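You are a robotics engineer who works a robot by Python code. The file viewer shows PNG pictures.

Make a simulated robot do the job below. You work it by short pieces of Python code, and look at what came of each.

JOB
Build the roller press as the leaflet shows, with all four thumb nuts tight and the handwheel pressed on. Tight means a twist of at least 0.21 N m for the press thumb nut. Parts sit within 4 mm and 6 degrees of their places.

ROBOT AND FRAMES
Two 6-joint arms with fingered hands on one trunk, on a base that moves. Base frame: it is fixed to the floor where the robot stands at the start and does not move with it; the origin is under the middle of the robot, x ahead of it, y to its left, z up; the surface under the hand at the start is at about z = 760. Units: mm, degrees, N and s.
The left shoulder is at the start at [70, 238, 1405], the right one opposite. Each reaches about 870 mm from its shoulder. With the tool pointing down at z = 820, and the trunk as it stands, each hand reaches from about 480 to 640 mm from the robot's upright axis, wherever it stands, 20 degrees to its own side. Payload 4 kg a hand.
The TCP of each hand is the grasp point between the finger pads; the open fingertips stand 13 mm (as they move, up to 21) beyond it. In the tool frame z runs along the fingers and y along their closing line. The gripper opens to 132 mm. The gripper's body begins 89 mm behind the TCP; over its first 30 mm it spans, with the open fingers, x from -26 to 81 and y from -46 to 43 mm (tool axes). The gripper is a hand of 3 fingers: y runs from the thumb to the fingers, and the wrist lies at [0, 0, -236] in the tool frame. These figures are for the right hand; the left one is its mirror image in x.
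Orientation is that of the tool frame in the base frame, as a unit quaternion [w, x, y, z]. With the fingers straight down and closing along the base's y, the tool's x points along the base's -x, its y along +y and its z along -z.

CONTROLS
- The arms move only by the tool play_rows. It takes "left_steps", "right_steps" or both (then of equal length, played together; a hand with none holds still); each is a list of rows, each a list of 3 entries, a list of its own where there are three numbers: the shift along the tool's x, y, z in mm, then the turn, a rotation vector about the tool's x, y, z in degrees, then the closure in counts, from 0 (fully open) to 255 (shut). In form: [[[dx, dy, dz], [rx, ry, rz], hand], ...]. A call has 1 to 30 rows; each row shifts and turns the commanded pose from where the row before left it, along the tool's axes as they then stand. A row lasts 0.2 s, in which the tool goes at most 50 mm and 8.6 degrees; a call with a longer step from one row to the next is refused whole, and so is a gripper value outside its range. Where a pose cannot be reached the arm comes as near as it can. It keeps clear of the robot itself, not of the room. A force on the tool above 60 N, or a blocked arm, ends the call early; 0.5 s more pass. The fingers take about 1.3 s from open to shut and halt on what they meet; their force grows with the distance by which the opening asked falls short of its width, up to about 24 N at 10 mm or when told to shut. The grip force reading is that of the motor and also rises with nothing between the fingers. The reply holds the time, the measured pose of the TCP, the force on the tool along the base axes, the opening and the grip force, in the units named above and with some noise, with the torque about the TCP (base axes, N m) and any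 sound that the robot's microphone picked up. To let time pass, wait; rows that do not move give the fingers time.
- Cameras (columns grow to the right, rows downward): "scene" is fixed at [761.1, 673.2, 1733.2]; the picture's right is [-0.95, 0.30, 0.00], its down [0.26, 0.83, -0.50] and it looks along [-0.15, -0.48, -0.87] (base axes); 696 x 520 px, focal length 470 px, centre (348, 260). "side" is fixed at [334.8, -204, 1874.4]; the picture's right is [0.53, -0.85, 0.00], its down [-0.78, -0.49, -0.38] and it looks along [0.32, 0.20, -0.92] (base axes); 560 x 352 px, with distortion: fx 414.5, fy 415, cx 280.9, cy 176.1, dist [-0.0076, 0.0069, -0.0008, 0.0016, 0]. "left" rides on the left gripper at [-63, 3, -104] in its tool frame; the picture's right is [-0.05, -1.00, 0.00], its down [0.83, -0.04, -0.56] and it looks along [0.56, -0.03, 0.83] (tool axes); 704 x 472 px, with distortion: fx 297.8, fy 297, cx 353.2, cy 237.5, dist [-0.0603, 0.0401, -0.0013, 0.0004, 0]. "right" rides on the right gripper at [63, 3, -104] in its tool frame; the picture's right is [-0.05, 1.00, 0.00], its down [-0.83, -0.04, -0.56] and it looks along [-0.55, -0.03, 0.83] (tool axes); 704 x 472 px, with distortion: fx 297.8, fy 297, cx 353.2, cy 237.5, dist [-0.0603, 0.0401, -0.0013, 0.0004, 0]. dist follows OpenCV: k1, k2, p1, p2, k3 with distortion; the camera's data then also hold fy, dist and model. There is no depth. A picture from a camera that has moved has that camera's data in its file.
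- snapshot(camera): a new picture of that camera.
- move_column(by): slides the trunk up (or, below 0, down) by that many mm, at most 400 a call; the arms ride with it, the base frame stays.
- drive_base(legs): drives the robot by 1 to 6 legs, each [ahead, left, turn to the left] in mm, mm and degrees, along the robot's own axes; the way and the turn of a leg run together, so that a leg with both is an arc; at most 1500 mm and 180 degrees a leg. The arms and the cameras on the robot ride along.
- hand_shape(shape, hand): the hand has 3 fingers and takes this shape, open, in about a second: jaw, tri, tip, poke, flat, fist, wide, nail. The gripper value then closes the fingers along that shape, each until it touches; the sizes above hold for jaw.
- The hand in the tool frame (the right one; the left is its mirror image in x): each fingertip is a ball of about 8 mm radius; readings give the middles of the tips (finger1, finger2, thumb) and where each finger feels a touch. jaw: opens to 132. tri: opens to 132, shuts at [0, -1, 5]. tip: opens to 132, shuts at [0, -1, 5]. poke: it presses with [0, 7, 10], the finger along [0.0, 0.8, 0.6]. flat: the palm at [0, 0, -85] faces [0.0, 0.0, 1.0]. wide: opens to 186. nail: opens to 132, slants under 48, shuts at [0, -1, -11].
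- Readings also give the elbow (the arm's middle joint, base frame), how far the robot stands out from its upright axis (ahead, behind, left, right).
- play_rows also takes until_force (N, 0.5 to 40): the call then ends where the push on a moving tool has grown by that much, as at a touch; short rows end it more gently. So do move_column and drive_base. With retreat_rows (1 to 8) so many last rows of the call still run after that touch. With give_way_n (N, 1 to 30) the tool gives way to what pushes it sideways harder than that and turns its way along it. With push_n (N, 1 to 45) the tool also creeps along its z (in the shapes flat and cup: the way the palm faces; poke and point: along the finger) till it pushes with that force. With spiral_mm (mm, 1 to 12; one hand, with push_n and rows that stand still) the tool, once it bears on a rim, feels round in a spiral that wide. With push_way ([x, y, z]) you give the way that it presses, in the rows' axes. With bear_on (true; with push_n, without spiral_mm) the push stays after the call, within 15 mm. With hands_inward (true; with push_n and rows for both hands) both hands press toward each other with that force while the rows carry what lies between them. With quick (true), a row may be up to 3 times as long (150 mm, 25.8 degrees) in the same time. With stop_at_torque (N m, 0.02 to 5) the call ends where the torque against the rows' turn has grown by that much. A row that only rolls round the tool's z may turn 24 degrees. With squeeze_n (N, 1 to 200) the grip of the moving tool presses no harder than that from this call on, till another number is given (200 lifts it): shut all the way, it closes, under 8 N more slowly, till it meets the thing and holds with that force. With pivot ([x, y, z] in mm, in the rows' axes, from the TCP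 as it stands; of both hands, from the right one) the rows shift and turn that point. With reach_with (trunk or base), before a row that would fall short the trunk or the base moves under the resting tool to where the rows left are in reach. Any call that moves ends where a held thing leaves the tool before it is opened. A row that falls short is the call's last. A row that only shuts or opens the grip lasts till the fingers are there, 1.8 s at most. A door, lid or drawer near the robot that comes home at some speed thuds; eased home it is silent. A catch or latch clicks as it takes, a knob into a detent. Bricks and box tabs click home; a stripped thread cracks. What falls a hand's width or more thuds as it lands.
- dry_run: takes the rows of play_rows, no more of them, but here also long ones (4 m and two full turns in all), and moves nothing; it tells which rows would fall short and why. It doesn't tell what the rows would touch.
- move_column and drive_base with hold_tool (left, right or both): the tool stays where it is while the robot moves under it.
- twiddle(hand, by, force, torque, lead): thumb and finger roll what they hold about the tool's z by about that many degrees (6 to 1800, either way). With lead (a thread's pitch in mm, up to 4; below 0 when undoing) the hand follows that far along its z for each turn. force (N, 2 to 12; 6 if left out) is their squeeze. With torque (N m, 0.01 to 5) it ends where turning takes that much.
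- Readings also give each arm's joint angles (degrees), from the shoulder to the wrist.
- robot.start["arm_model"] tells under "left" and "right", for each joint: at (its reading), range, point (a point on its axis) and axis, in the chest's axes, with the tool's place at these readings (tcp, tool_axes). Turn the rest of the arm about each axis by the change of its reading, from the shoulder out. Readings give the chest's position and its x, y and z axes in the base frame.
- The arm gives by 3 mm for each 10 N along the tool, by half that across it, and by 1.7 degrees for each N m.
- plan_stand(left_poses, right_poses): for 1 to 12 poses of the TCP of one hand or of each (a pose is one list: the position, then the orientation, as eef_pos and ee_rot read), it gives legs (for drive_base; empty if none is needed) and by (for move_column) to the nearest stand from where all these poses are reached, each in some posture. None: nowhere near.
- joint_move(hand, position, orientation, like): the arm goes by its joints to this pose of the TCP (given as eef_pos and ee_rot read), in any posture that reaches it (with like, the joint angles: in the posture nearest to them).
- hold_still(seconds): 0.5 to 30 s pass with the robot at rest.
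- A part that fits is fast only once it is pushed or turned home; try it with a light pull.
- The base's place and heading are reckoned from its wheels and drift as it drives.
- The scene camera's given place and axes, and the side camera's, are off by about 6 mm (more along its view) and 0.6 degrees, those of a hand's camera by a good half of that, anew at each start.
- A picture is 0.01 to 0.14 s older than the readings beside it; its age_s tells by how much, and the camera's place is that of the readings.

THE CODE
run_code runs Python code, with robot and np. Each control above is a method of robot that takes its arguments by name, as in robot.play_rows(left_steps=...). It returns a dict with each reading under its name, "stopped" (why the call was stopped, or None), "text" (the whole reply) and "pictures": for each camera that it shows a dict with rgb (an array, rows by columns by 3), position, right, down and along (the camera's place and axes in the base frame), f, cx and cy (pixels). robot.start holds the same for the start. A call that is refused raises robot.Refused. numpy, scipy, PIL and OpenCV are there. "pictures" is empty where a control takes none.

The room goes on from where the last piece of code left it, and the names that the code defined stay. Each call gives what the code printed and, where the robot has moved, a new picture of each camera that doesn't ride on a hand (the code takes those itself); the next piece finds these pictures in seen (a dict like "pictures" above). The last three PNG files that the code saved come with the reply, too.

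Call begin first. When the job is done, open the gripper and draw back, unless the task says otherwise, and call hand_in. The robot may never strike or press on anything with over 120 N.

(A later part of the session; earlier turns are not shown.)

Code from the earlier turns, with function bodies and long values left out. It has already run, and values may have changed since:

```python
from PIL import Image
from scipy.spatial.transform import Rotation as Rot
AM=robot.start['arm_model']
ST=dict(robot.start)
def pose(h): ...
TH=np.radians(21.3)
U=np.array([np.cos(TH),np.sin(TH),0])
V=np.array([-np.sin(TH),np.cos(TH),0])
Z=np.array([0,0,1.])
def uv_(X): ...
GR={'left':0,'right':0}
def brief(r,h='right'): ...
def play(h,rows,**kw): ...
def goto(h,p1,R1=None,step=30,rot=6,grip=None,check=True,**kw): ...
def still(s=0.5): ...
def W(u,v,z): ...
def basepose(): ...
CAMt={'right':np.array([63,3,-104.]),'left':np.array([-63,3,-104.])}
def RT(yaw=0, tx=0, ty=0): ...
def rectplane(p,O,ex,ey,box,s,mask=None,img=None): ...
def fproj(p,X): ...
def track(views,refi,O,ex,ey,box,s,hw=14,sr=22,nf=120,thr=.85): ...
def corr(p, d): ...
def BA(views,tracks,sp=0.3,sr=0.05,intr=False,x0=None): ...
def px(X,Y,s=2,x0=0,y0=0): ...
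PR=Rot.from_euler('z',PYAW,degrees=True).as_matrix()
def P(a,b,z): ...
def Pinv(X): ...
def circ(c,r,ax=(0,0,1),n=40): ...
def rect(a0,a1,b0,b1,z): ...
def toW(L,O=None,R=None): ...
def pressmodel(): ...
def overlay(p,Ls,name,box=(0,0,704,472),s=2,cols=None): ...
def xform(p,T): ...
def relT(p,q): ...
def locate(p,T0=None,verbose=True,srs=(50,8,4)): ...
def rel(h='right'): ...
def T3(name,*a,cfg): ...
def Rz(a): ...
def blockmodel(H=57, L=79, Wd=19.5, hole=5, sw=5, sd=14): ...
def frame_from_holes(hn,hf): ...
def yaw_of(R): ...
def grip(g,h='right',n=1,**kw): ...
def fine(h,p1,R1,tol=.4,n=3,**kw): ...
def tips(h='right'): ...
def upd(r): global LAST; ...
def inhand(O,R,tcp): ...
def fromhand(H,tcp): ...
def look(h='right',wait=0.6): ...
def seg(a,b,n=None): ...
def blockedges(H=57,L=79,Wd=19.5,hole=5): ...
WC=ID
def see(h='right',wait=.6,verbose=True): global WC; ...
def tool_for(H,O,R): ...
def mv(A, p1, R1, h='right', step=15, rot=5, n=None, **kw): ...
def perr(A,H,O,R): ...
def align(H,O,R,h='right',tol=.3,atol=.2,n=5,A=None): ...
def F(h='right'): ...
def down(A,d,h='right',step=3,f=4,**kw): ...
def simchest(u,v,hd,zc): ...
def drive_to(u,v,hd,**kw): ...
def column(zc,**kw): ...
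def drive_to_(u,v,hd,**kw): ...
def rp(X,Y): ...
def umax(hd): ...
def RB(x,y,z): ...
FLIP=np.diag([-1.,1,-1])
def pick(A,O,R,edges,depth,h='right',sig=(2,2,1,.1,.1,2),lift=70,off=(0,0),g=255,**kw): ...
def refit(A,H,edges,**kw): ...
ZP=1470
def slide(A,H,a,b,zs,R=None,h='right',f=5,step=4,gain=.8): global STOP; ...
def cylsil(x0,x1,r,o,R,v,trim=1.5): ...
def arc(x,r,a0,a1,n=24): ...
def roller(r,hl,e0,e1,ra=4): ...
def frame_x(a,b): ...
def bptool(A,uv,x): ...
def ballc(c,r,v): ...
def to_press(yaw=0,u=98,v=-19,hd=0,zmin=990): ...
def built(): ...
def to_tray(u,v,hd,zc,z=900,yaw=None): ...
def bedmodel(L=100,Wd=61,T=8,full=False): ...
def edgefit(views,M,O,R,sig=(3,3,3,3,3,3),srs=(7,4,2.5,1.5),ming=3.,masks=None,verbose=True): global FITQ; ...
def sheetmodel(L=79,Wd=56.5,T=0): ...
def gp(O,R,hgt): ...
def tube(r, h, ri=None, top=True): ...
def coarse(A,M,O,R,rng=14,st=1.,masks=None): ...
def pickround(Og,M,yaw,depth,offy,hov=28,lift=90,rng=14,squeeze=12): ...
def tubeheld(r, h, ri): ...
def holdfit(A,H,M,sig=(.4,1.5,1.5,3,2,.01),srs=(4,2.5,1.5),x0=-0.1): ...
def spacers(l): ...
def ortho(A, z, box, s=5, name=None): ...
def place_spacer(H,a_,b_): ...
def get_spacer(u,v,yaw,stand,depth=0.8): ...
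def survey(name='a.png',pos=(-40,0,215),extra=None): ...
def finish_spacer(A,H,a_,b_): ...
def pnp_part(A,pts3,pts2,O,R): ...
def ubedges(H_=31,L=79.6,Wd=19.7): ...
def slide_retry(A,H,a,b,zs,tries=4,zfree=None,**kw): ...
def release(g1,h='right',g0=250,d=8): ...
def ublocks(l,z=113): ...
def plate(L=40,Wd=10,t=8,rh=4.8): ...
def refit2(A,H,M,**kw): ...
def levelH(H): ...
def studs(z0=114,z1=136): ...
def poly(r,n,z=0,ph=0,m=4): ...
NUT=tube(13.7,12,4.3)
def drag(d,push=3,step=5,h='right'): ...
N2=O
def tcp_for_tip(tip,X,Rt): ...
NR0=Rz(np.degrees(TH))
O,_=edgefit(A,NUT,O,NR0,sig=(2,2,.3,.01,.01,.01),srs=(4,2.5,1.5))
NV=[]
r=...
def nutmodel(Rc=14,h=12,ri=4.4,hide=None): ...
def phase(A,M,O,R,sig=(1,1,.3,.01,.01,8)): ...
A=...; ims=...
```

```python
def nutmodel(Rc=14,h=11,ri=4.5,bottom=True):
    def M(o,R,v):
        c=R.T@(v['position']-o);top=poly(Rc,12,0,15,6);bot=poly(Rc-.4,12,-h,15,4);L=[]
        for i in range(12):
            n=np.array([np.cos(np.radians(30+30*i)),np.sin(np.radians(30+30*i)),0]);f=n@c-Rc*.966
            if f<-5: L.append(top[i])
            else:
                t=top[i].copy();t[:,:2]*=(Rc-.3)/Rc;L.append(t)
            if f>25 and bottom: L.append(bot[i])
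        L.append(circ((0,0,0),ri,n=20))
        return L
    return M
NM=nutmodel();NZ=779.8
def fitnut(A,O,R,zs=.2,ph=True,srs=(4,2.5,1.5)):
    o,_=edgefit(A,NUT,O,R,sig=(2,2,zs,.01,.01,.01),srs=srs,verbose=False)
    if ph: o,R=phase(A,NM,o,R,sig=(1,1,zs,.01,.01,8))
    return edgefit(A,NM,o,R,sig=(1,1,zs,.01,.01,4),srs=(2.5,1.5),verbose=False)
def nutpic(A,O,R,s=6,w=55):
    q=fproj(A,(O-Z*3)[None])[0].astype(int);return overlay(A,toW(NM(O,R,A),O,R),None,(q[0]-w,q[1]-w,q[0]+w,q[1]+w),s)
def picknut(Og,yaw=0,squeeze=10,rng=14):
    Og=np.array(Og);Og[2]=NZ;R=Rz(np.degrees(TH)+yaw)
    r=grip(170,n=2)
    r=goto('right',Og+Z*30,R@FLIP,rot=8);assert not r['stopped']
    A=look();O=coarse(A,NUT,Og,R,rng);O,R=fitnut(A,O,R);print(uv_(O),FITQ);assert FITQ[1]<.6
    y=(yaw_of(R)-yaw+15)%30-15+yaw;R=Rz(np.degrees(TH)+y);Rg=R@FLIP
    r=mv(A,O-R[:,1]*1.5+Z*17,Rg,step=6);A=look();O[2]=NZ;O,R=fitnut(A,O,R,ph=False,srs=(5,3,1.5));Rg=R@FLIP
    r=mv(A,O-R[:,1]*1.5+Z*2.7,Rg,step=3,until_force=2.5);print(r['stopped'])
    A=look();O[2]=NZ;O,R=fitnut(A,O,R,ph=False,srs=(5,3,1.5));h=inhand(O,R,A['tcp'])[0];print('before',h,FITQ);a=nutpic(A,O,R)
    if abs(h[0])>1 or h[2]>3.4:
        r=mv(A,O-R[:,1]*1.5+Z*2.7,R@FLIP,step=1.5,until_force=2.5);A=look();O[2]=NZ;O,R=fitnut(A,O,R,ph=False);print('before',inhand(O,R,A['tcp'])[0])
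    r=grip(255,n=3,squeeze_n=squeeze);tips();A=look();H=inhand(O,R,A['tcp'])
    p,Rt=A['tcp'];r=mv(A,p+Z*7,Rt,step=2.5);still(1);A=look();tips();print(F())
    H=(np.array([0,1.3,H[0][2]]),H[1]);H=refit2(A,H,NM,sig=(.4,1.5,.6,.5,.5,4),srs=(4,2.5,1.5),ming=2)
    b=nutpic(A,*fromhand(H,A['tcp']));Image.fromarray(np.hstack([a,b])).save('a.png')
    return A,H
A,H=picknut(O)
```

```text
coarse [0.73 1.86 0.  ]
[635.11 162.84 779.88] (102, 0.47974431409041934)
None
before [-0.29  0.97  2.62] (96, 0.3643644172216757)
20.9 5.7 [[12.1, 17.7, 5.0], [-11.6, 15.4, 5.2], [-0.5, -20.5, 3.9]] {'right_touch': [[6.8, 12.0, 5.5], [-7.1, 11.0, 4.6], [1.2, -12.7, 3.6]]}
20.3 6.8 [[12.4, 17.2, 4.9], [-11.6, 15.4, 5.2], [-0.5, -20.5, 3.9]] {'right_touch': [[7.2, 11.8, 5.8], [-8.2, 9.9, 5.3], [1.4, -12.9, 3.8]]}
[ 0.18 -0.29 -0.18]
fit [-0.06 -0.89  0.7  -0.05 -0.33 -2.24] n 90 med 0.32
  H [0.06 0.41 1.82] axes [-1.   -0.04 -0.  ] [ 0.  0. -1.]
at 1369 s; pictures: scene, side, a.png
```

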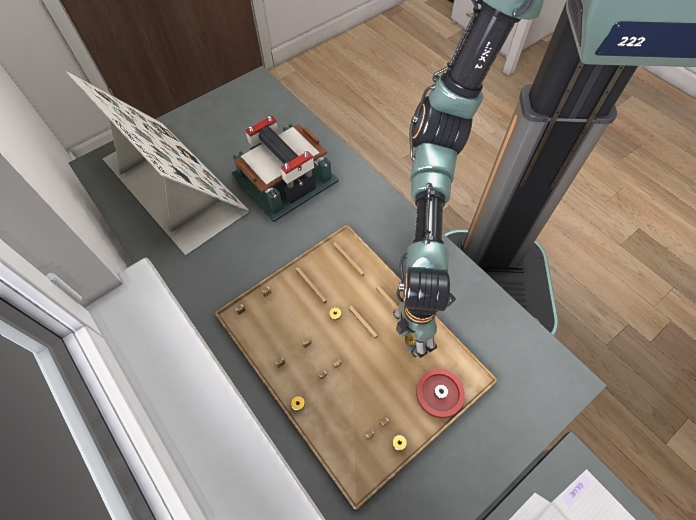

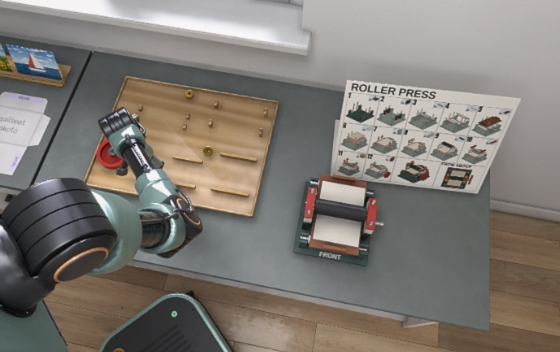

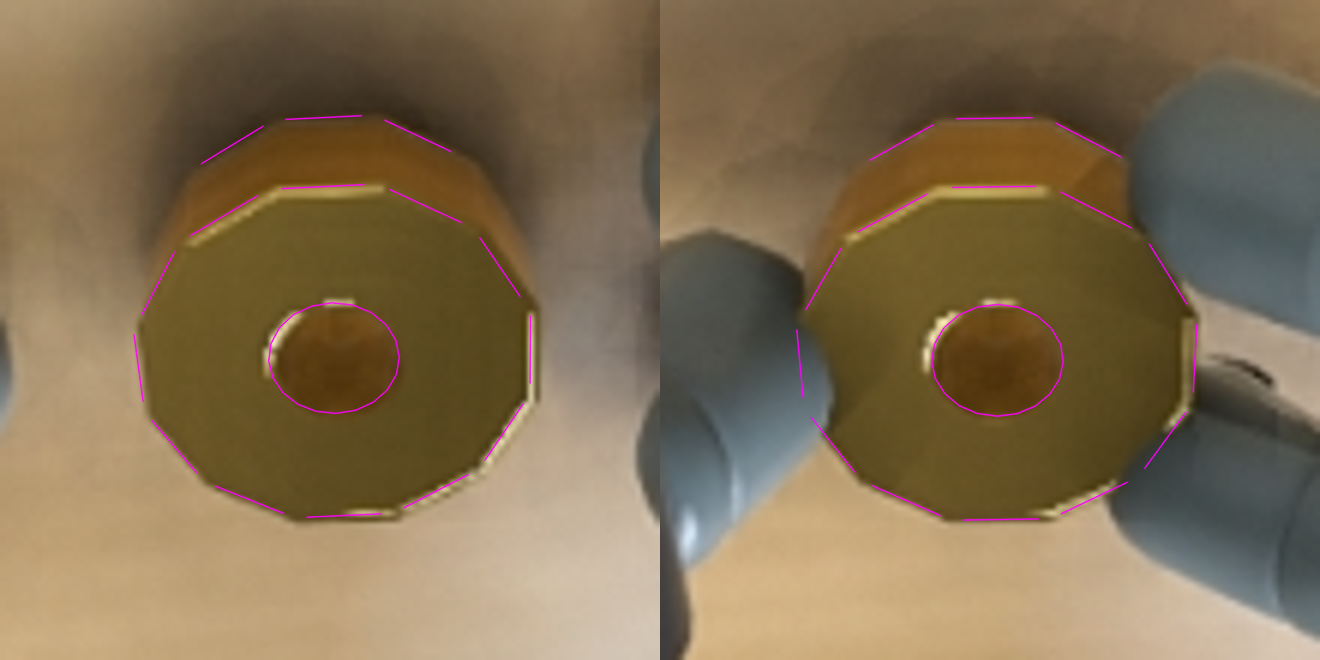

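```python
def shiftH(H,dx):
    # slide along the camera's ray
    d=CAMt['right']-H[0];return (H[0]+d*dx/d[0],H[1])
H=shiftH(H,.3)
def nutR(H,yaw): return RT(yaw)@H[1]
def levelR(H,yaw):
    R=RT(yaw)@H[1];return Rz(np.degrees(np.arctan2(R[1,0],R[0,0])))
p,Rt=pose('right');r=goto('right',p+Z*120,Rt,step=20)
to_press(yaw=0)
column(1460);tips()
SA,SB=28,-77
Rn=levelR(H,0)
r=goto('right',*tool_for(H,P(SA,SB,165),Rn),step=20);A=see()
print(perr(A,H,P(SA,SB,165),Rn))
Rn=levelR(H,70)
r=mv(A,*tool_for(H,P(SA,SB,160),Rn),rot=8);A=see();print(perr(A,H,P(SA,SB,160),Rn),ST['right_joint angles'])
o,r_=fromhand(H,A['tcp']);overlay(A,toW(NM(o,r_,A),o,r_)+studs(122.3,134.7),'a.png');
```

```text
base [ 94.   -18.51   0.  ] 0.4 None
t=1378.1 stop=None p=[ 680.7 -163.7  988.7] uvz=[ 574.74 -399.78  988.7 ] F=[-0.1, -0.8, -0.5] T=[0.01, 0.01, -0.02] w=20.1 g=7.0
   right_touch [[7.2, 13.0, 5.1], [-7.6, 9.8, 5.0], [0.9, -13.1, 3.9]]
[12.0, 25.4, 0.0, 88.9, 25.5, -100.8, -90.0]
20.1 7.3 [[12.4, 17.2, 4.9], [-11.6, 15.4, 5.2], [-0.3, -18.9, 4.3]] {'right_touch': [[7.2, 12.3, 4.6], [-7.9, 9.7, 4.4], [0.8, -12.7, 4.0]]}
locate n 81 med 0.05 shift at tcp [ 3.6   0.11 -0.54] rot [-0.06 -0.    0.51]
(array([ 2.2 ,  0.86, -1.53]), array([ 0.02, -0.3 ,  0.5 ]))
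locate n 36 med 0.05 shift at tcp [4.18 1.86 0.67] rot [-0.02  0.08  0.59]
(array([0.65, 0.21, 0.96]), array([-0.03,  0.3 , -0.32])) [22.0, 27.0, 0.0, 64.1, 24.7, -89.0, -170.2]
at 1384 s; pictures: scene, side, a.png
```

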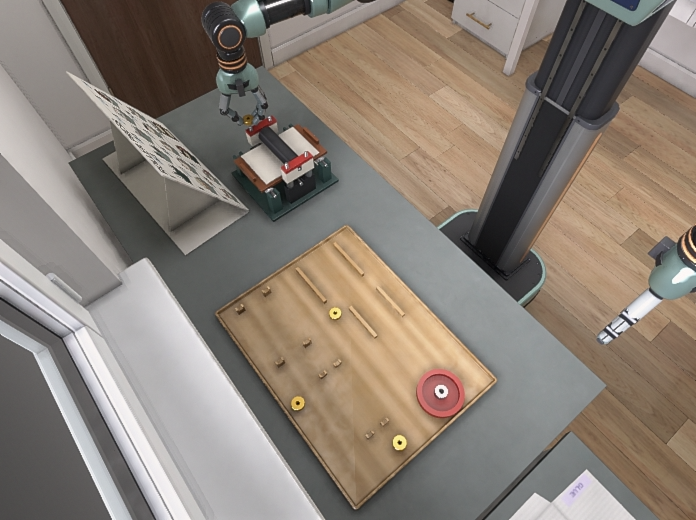

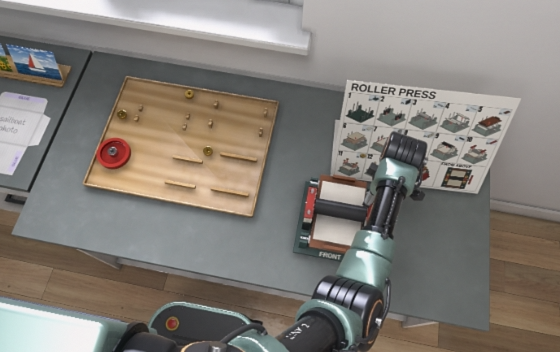

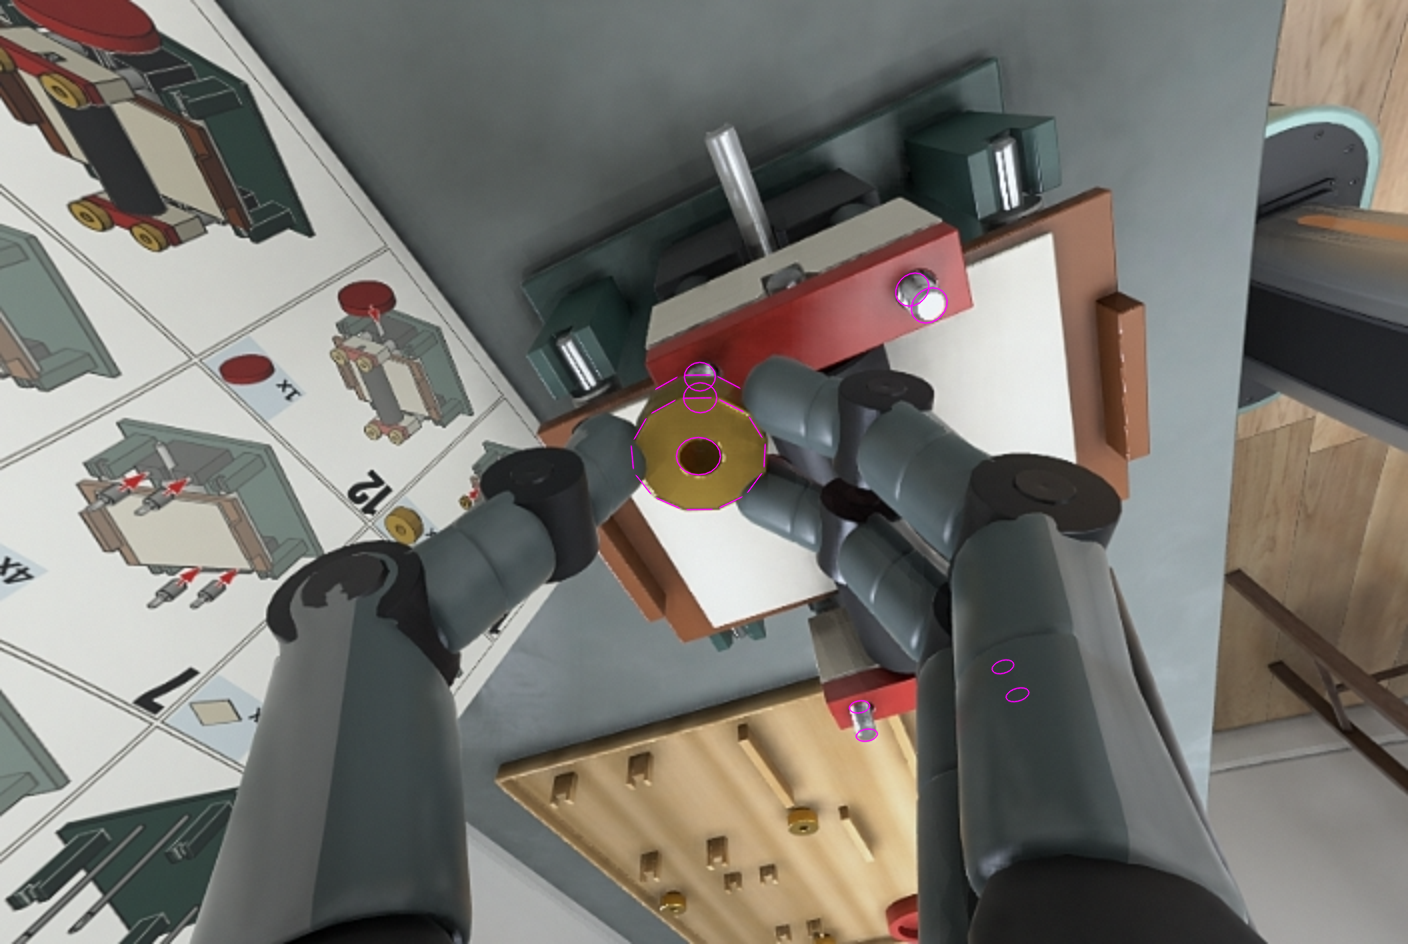

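```python
print([ (j['at'],j['range']) for j in AM['right']['joints']] if 'joints' in AM['right'] else AM['right'].keys())
H=refit2(A,H,NM,sig=(.2,1,.2,.3,.3,4),srs=(2.5,1.5),ming=2)
Rn=levelR(H,62)
A=align(H,P(SA,SB,151),Rn,A=A,n=4,tol=.4,atol=.35)
A=slide(A,H,SA,SB,[148,143,139],R=Rn,f=2.5,step=1)
print(Pinv(fromhand(H,A['tcp'])[0]),ST['right_ft_torque'])
Image.fromarray(nutpic(A,*fromhand(H,A['tcp']),s=7,w=70)).save('a.png')
```

```text
dict_keys(['at', 'range', 'point', 'axis', 'slides', 'tcp', 'tool_axes'])
fit [ 0.02  0.41  0.06  0.   -0.13 -0.48] n 97 med 0.31
  H [0.33 0.84 1.25] axes [-1.   -0.05 -0.01] [ 0.01  0.   -1.  ]
  err [ 0.28  0.39 10.03] [0.11 0.25 7.67]
  err [0.44 0.21 0.27] [-0.19  0.07  0.1 ]
  err [-0.47 -0.45  0.1 ] [ 0.17 -0.2   0.09]
  err [-0.83  0.15 -0.42] [-0.22  0.18  0.09]
z 148  F [-0.66  0.81 -0.3 ] err [-0.05 -0.73 -0.04] [ 0.17 -0.1   0.1 ]
z 143  F [-1.59  0.7  -0.22] err [-0.09 -0.13  0.01] [ 0.15 -0.   -0.37]
z 139 STOP [-0.72 -1.54  0.4 ] F [-0.27 -0.78  0.49] err [-0.41  0.11  3.88] [ 0.05  0.07 -0.06]
[ 27.59 -76.89 142.88] [-0.04, -0.03, -0.04]
at 1394 s; pictures: scene, side, a.png
```

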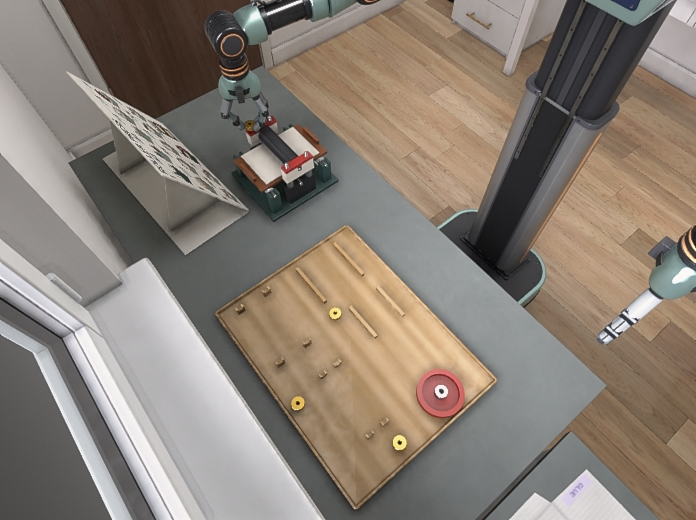

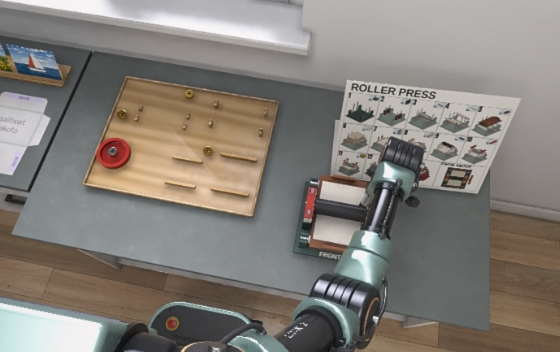

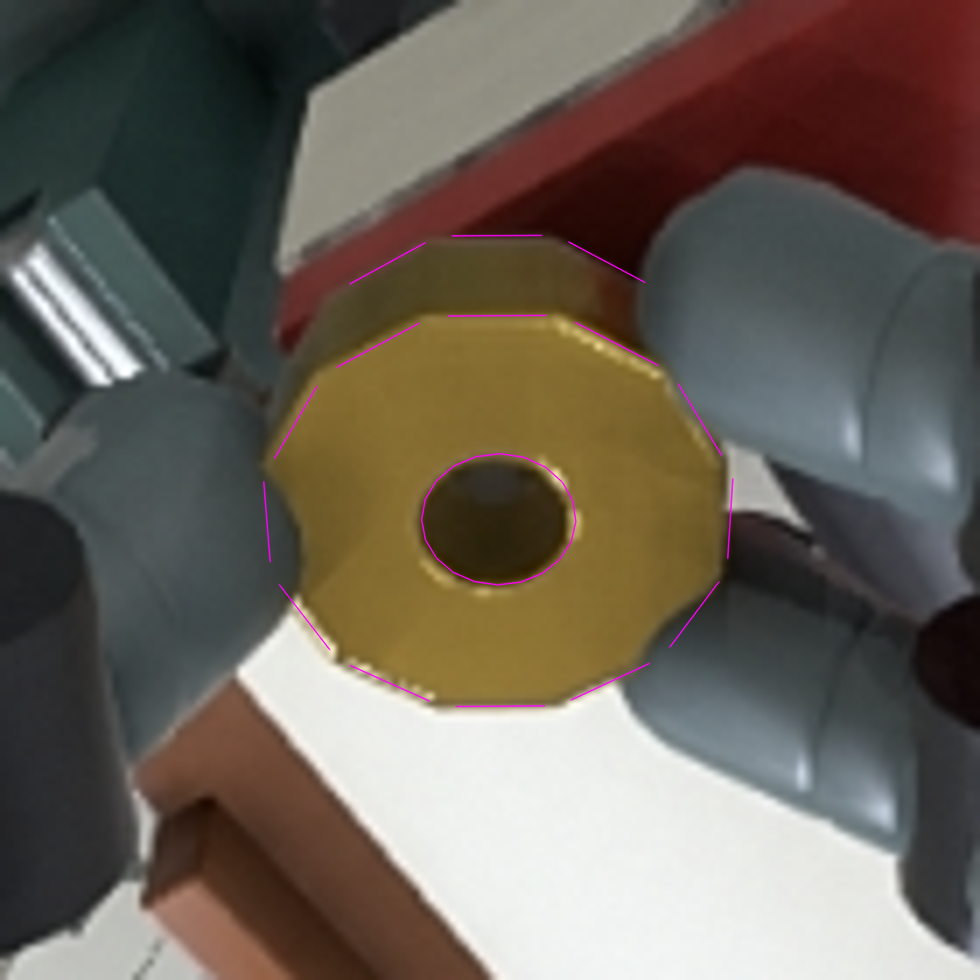

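```python
print(AM['right']['range'])
def TQ(n=4):
    t=[];f=[]
    for i in range(n):
        still(.5);t.append(ST['right_ft_torque']);f.append(F())
    return (np.mean(t,0)@PR).round(3),np.mean(f,0).round(2)
def turn(deg,piv,lead=0,per=12,**kw):
    n=int(np.ceil(abs(deg)/per));rows=[[[0,0,float(lead*deg/360/n)],[0,0,float(deg/n)],GR['right']]]*n
    return play('right',rows,pivot=[float(piv[0]),float(piv[1]),float(piv[2])],**kw)
def nstate(H,loc=True):
    A=see(verbose=False) if loc else xform(look(),WC);o,r_=fromhand(H,A['tcp'])
    print('nut',Pinv(o),'yaw',round(yaw_of(A['tcp'][1]@FLIP),1),'q7',ST['right_joint angles'][6],'F',F(),'T',np.array(ST['right_ft_torque'])@PR,'w',ST['right_width'],ST['right_grip_force']);return A
piv=H[0]+[0,0,6]
for i in range(2):
    r=turn(75,piv,push_n=2,stop_at_torque=.15);print(r['stopped'],{k:v for k,v in r.items() if 'sound' in k});A=nstate(H)
    if r['stopped']: break
H1=refit2(A,H,NM,sig=(.5,1,.5,1,1,4),srs=(2.5,1.5),ming=2)
Image.fromarray(nutpic(A,*fromhand(H,A['tcp']),s=7,w=70)).save('a.png')
```

```text
[[-66.0, 170.0], [-23.0, 147.0], [0.0, 0.0], [2.0, 144.0], [-164.0, 164.0], [-115.0, 115.0], [-172.0, 172.0]]
None {}
nut [ 28.09 -76.52 141.88] yaw -12.9 q7 -88.7 F [ 0.6  -0.99  2.24] T [0.02 0.03 0.03] w 19.7 10.8
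None {}
nut [ 28.09 -76.78 141.49] yaw -87.9 q7 -13.7 F [-0.04 -2.26  2.18] T [-0.01 -0.02  0.05] w 20.0 9.8
fit [ 0.41 -0.03  0.38 -0.3  -0.45  0.01] n 99 med 0.31
  H [-0.08  0.79  0.87] axes [-1.   -0.05 -0.01] [ 0.01  0.01 -1.  ]
at 1399 s; pictures: scene, side, a.png
```

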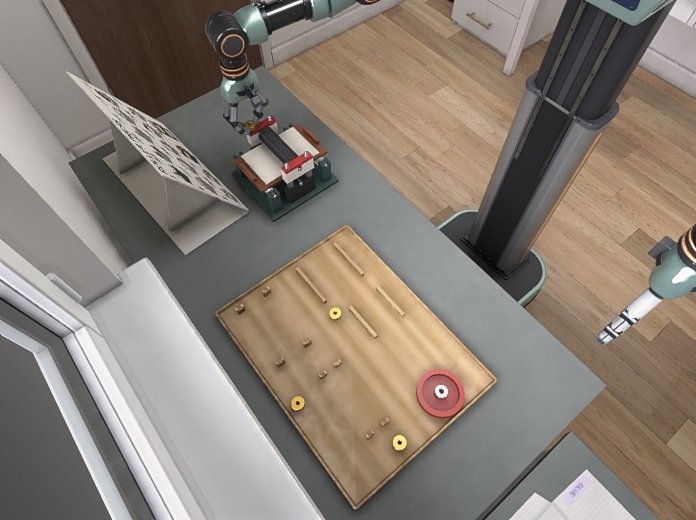

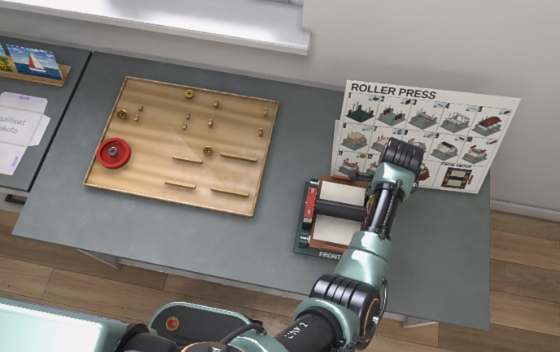

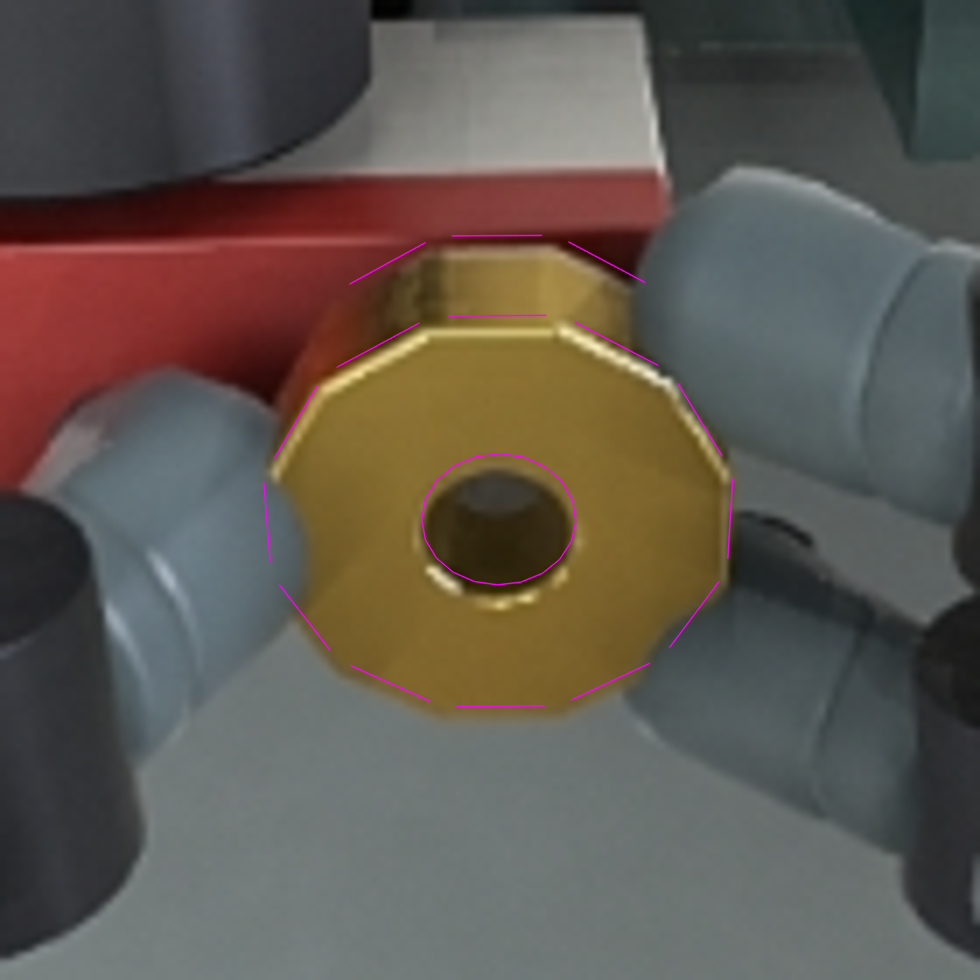

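```python
H=H1;piv=H[0]+[0,0,6]
r=turn(150,piv,push_n=2,stop_at_torque=.15);print(r['stopped'],{k:v for k,v in r.items() if 'sound' in k});A=nstate(H,False)
H=refit2(A,H,NM,sig=(.5,1,.5,1,1,4),srs=(2.5,1.5),ming=2);a=nutpic(A,*fromhand(H,A['tcp']),s=5,w=70)
r=play('right',[[[0,0,-.4],[0,0,0],255]]*6,until_force=4);print(r['stopped'],ST['right_wrist_force']);A=nstate(H,False)
H=refit2(A,H,NM,sig=(.5,1,.5,1,1,4),srs=(2.5,1.5),ming=2);b=nutpic(A,*fromhand(H,A['tcp']),s=5,w=70)
Image.fromarray(np.hstack([a,b])).save('a.png')
```

```text
None {}
nut [ 26.86 -77.23 141.54] yaw 121.8 q7 136.3 F [-1.87  0.56  0.03] T [0.01 0.01 0.03] w 20.9 7.8
fit [ 0.27  0.04 -0.27  0.18  1.19  0.12] n 91 med 0.39
  H [-0.36  0.81  1.14] axes [-1.   -0.05  0.01] [-0.01  0.01 -1.  ]
None [-1.8, 1.9, -3.0]
nut [ 26.54 -75.91 142.13] yaw 121.8 q7 136.4 F [-1.7   1.94 -2.87] T [ 0.04 -0.05  0.05] w 19.4 10.0
fit [ 0.02  0.05 -0.4  -0.03  0.67 -0.17] n 89 med 0.31
  H [-0.38  0.85  1.54] axes [-1.   -0.05  0.02] [-0.02  0.   -1.  ]
at 1405 s; pictures: scene, side, a.png
```

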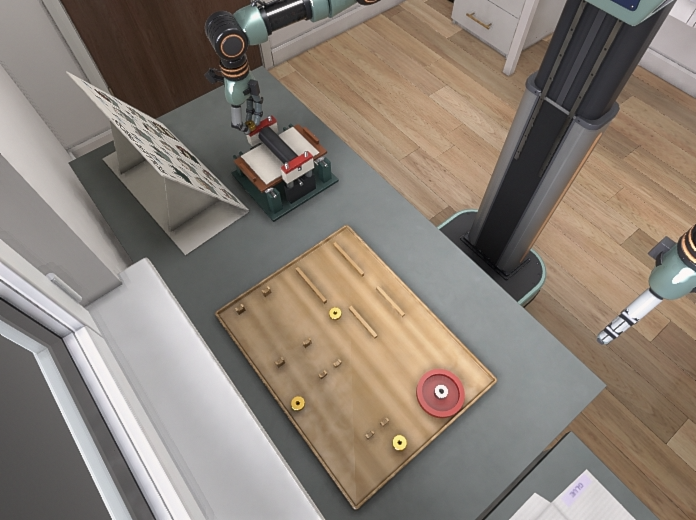

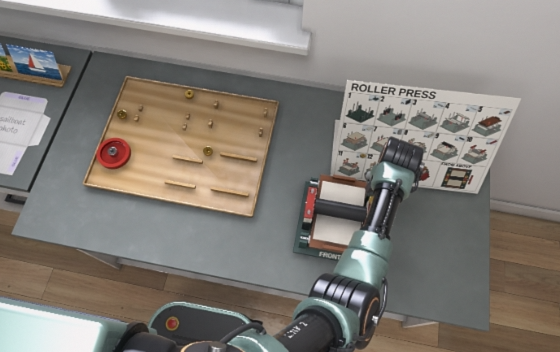

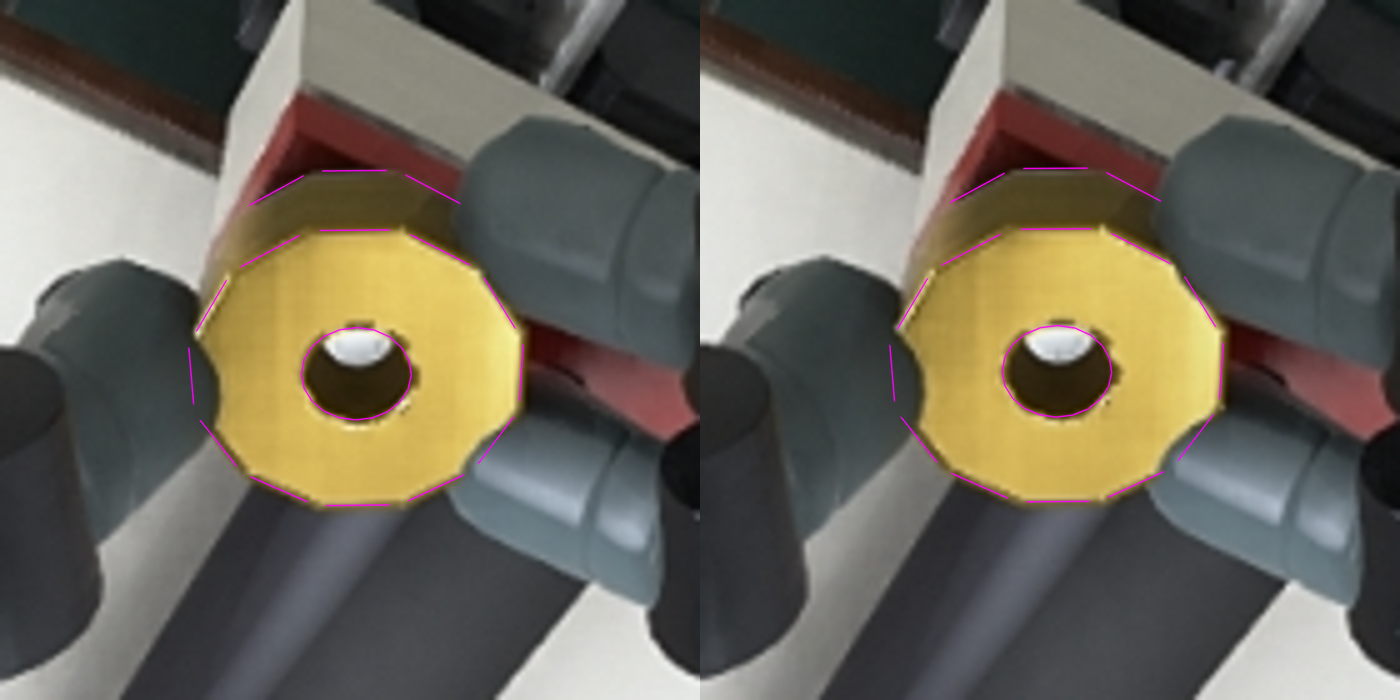

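```python
r=play('right',[[[0,0,.6],[0,0,0],255]]*3)
def nutview(a,b,z,R=None,A=None,pic=False):
    A=A or see(verbose=False);R=PR if R is None else R
    o,_=edgefit(A,NUT,P(a,b,z),PR,sig=(.25,.25,2,.01,.01,.01),srs=(4,2.5,1.5),verbose=False)
    o=P(a,b,Pinv(o)[2]);o,r_=phase(A,NM,o,R,sig=(.15,.15,2,.01,.01,8))
    o=P(a,b,Pinv(o)[2]);o,r_=edgefit(A,NM,o,r_,sig=(.1,.1,2,.01,.01,4),srs=(2.5,1.5),verbose=False)
    return A,o,r_
OPEN=196
def letgo():
    r=play('right',[[[0,0,0],[0,0,0],g] for g in(232,224,216,208,OPEN,OPEN)])
letgo();tips()
r=turn(-300,piv,per=20);print(r['stopped'])
A,o,r_=nutview(SA,SB,141.3);print(Pinv(o),yaw_of(r_),FITQ,inhand(o,r_,A['tcp'])[0],ST['right_joint angles'])
Image.fromarray(nutpic(A,o,r_,s=7,w=70)).save('a.png')
```

```text
29.8 0.0 [[11.7, 23.1, 4.7], [-12.3, 23.1, 4.7], [0.2, -24.1, 4.1]] {}
None
[ 27.92 -77.01 141.85] -0.07849039080350195 (101, 0.303545890261667) [-0.13  0.92  0.03] [22.6, 25.8, 0.0, 60.0, 23.3, -85.4, -163.8]
at 1412 s; pictures: scene, side, a.png
```

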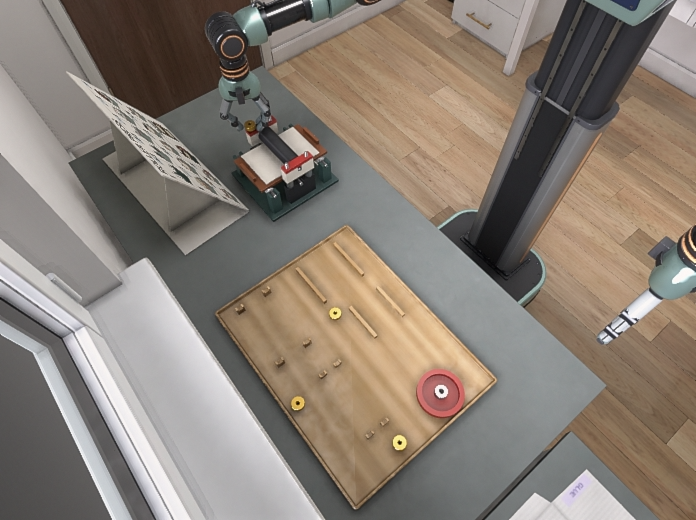

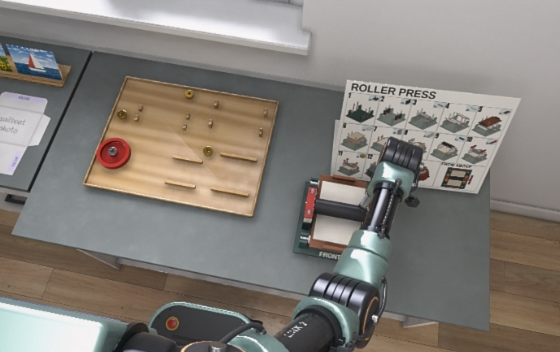

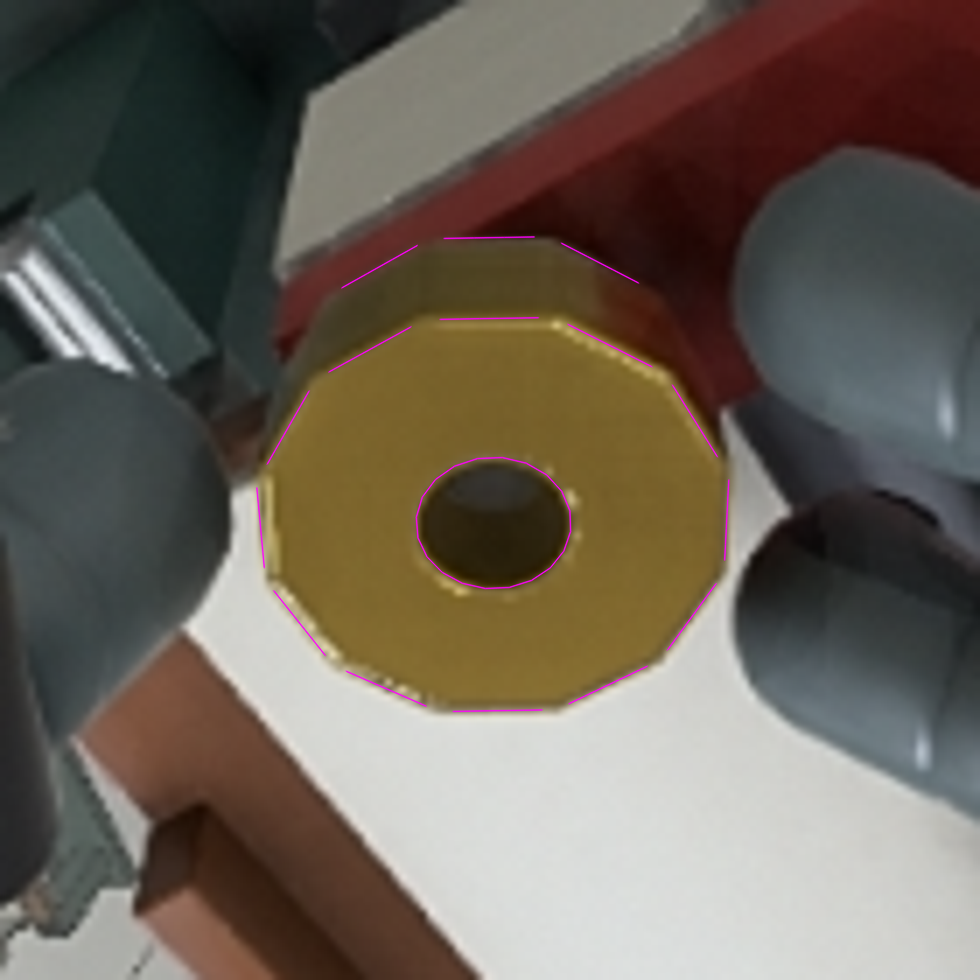

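```python
HN=np.array([0,.8,2.2]);ZMIN=138.3
def regrip(a,b,A,o,r_,yaw0=55,squeeze=10,zt=None):
    y=(yaw_of(r_)-yaw0+15)%30-15+yaw0+1.5
    for i in range(3):
        Rg=RT(y);hz=HN[2] if zt is None else zt
        t=o-Rg@np.array([HN[0],HN[1],hz]);t[2]=max(t[2],P(0,0,ZMIN)[2])
        e=A['tcp'][1].T@(t-A['tcp'][0]);da=np.degrees(Rot.from_matrix(A['tcp'][1].T@Rg).as_rotvec())
        if np.abs(e[:2]).max()<.5 and abs(e[2])<.7 and abs(da[2])<2.5 and np.abs(da[:2]).max()<.6: break
        r=mv(A,t,Rg,step=2,rot=8);A=see(verbose=False)
    h=A['tcp'][1].T@(o-A['tcp'][0])
    r=grip(255,n=2,squeeze_n=squeeze)
    return h,y
def snd(r): return {k:v for k,v in r.items() if 'sound' in k or 'heard' in k}
def stroke(a,b,A,o,r_,deg=300,tq=.12,per=12):
    h,y=regrip(a,b,A,o,r_);piv=h+[0,0,6]
    q0=ST['right_joint angles'][6];f0=np.array(ST['right_wrist_force'])@PR
    r=turn(deg,piv,lead=1.25,per=per,stop_at_torque=tq);dq=ST['right_joint angles'][6]-q0;st=r['stopped']
    print(f"h {h} F0 {f0} turned {dq:.0f} F {np.array(ST['right_wrist_force'])@PR} T {np.array(ST['right_ft_torque'])@PR} g {ST['right_grip_force']} {'STOP '+st[:90] if st else ''} {snd(r)}")
    return piv,dq,st
def unwind(a,b,piv,dq,z):
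    letgo();r=turn(-dq,piv,per=20)
    if r['stopped']: print('unwind',r['stopped'])
    A,o,r_=nutview(a,b,z);print('   nut z',Pinv(o)[2].round(2),'yaw',round(yaw_of(r_),1),FITQ);return A,o,r_
for i in range(3):
    piv,dq,st=stroke(SA,SB,A,o,r_)
    if st: break
    A,o,r_=unwind(SA,SB,piv,dq,Pinv(o)[2]-dq/360*1.25)
Image.fromarray(nutpic(A,o,r_,s=7,w=70)).save('a.png')
```

```text
h [0.15 0.75 2.12] F0 [-0.54 -0.54  0.3 ] turned 300 F [-2.27 -0.28 -0.5 ] T [-0.01  0.02  0.07] g 9.8  {}
   nut z 140.58 yaw 0.8 (100, 0.2660510500722303)
h [-0.3   0.67  1.92] F0 [-0.43  0.28 -0.6 ] turned 300 F [ 0.04 -0.98 -0.6 ] T [ 0.01 -0.01  0.02] g 6.6  {}
   nut z 139.8 yaw 5.5 (102, 0.29813144675048003)
h [0.01 0.68 2.24] F0 [-0.28 -0.43  0.1 ] turned 300 F [ 0.78 -1.28  0.1 ] T [-0.04 -0.01  0.06] g 10.0  {}
   nut z 138.75 yaw 4.1 (102, 0.3712048279782889)
at 1461 s; pictures: scene, side, a.png
```

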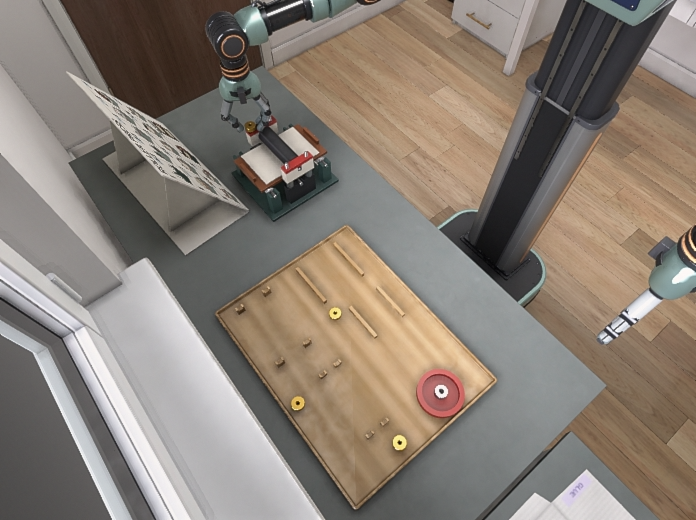

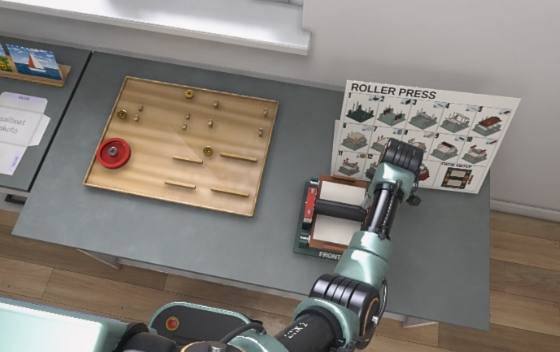

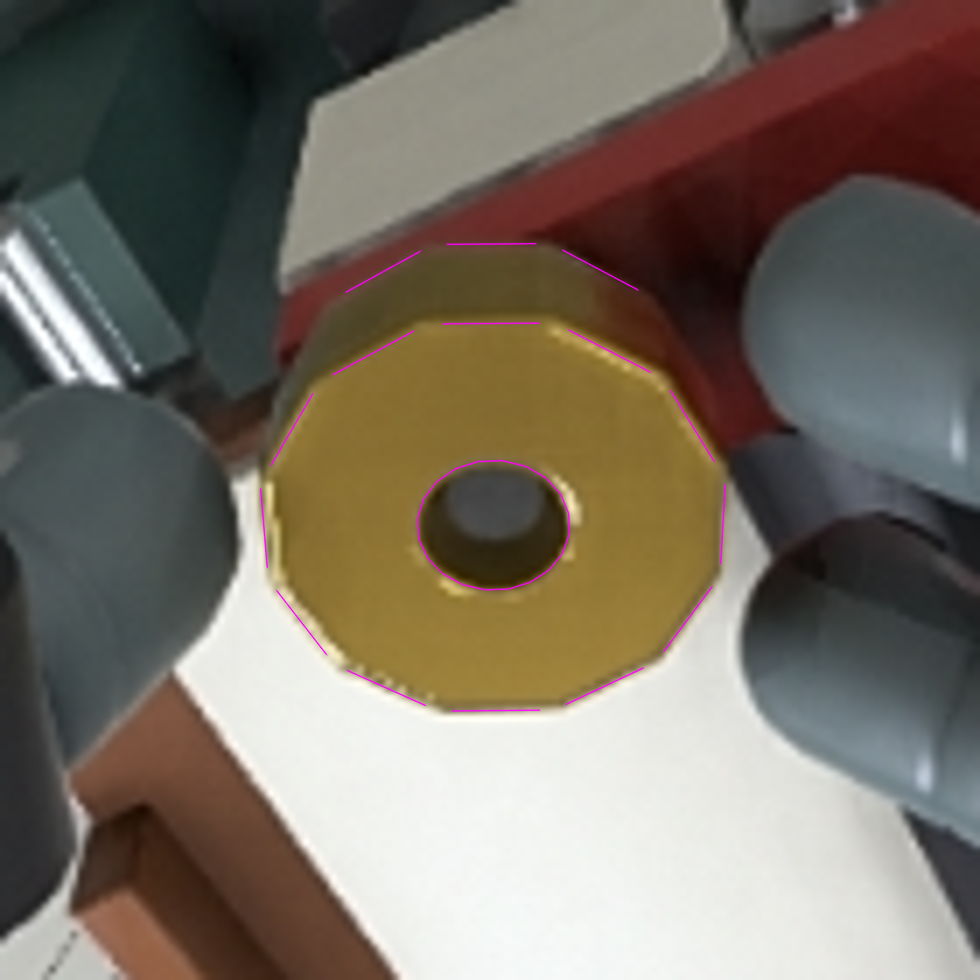

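```python
for i in range(5):
    piv,dq,st=stroke(SA,SB,A,o,r_,per=9,tq=.1)
    if st: break
    z0=Pinv(o)[2];A,o,r_=unwind(SA,SB,piv,dq,z0-dq/360*1.25)
    if z0-Pinv(o)[2]<.4: break
if st: print(TQ());tips();A=xform(look(),WC)
Image.fromarray(overlay(A,[],None,(280,160,420,300),7)).save('a.png')
```

```text
h [0.14 0.52 2.48] F0 [ 2.93 -0.74 -0.5 ] turned 299 F [ 0.7   1.76 -0.2 ] T [-0.   -0.01  0.13] g 9.7  {}
   nut z 137.97 yaw 25.2 (105, 0.4119292756061747)
h [0.09 0.86 2.24] F0 [ 2.32 -0.93 -0.9 ] turned 28 F [ 0.34 -1.32  0.  ] T [-0.02 -0.02  0.06] g 9.8 STOP stopped in row 4 (right hand): the torque grew by the amount asked; the commanded pose is  {}
(array([-0.01, -0.03,  0.04]), array([ 1.35, -0.88, -0.13]))
18.0 10.2 [[11.6, 16.4, 3.8], [-12.2, 17.4, 4.8], [-1.0, -18.4, 3.3]] {'right_touch': [[8.1, 11.7, 3.9], [-7.1, 14.2, 5.0], [-1.2, -11.5, 4.2]]}
at 1483 s; pictures: scene, side, a.png
```

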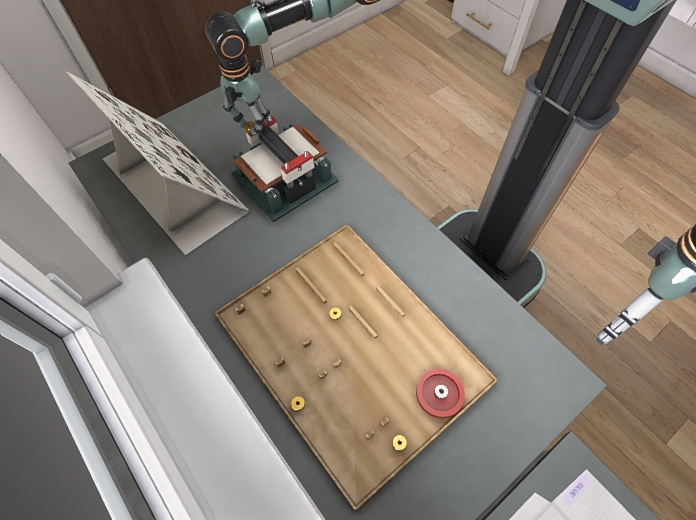

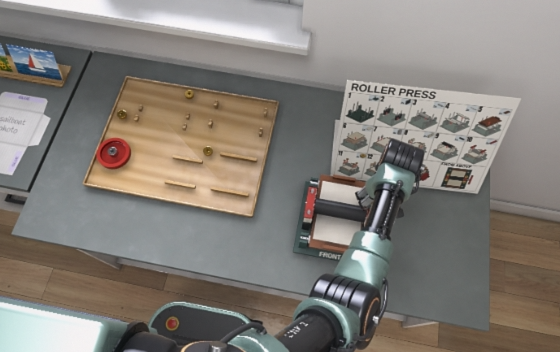

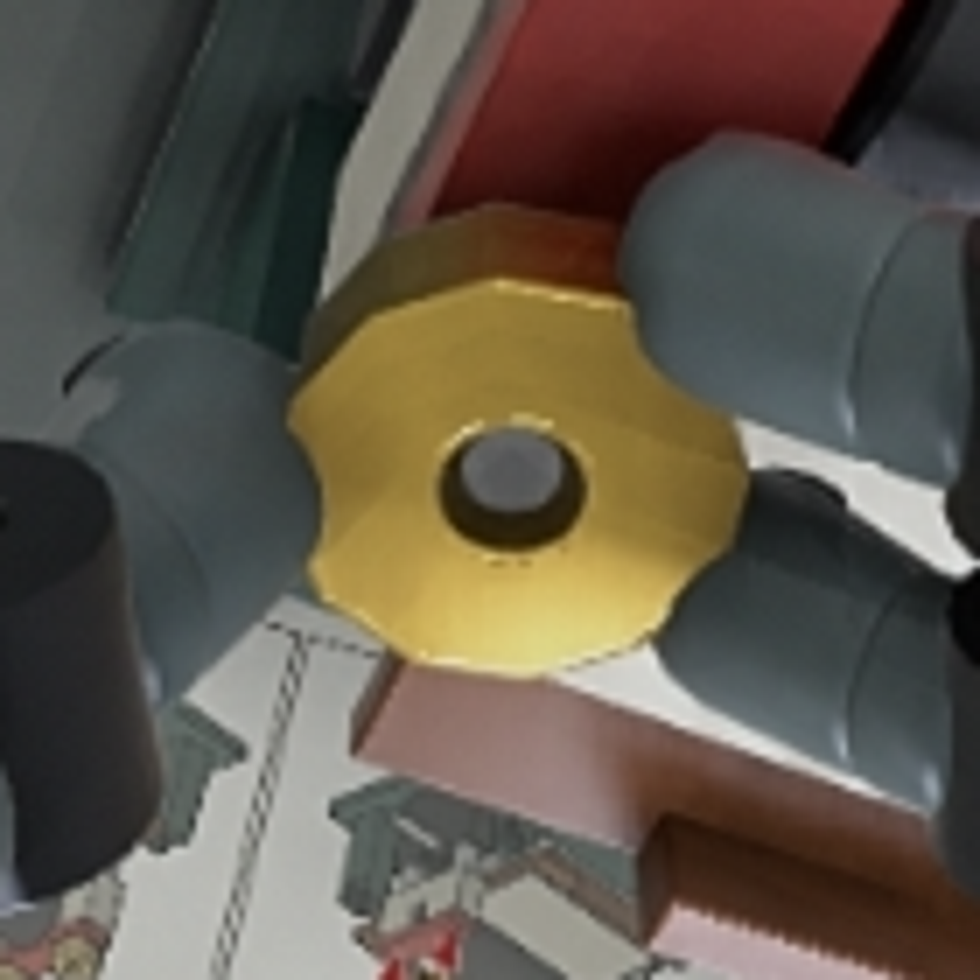

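```python
letgo();r=grip(185,n=2);A,o,r_=nutview(SA,SB,138);print(Pinv(o),yaw_of(r_))
p,Rt=A['tcp'];r=mv(A,p+Z*25,Rt,step=6,until_force=4);brief(r)
r=goto('right',P(0,-20,200),RT(0));column(ZP)
to_tray(98,-60,48,1380,z=900,yaw=0)
A,H=picknut(W(720,13,780))
```

```text
[ 27.95 -76.93 137.89] 14.120641671015253
t=1487.5 stop=None p=[ 737.7 -216.7  936.8] uvz=[ 608.59 -469.87  936.8 ] F=[0.2, -0.8, 0.7] T=[-0.04, 0.0, -0.03] w=35.3 g=0.0
base [100.56 -55.63   0.  ] 49.0 None
t=1497.7 stop=None p=[640.6 306.  902. ] uvz=[708.   52.4 902. ] F=[0.1, -0.3, 0.1] T=[-0.03, -0.02, -0.03] w=35.3 g=0.1
[12.5, 25.2, 0.0, 88.4, 25.1, -101.2, -42.4]
coarse [ 2.07 -2.95  0.  ]
[722.19   9.91 779.7 ] (103, 0.4414858335818002)
None
before [-1.22  0.39  3.6 ] (99, 0.4470976366513947)
before [1.31 2.04 1.81]
17.0 7.4 [[12.2, 20.2, 5.9], [-11.9, 18.8, 5.6], [-0.2, -16.0, 4.3]] {'right_touch': [[8.9, 14.4, 6.6], [-6.1, 12.7, 3.9], [1.9, -10.0, 4.0]]}
16.2 6.6 [[12.2, 20.2, 5.9], [-11.9, 18.8, 5.6], [0.0, -15.8, 5.4]] {'right_touch': [[8.8, 15.3, 6.1], [-6.4, 12.5, 5.1], [2.2, -9.9, 5.5]]}
[ 0.39  0.09 -0.33]
fit [-0.77  2.41 -0.81 -0.09  0.   -1.77] n 73 med 0.28
  H [0.82 3.69 2.61] axes [-1.   -0.01  0.01] [-0.01  0.01 -1.  ]
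at 1510 s; pictures: scene, side, a.png
```

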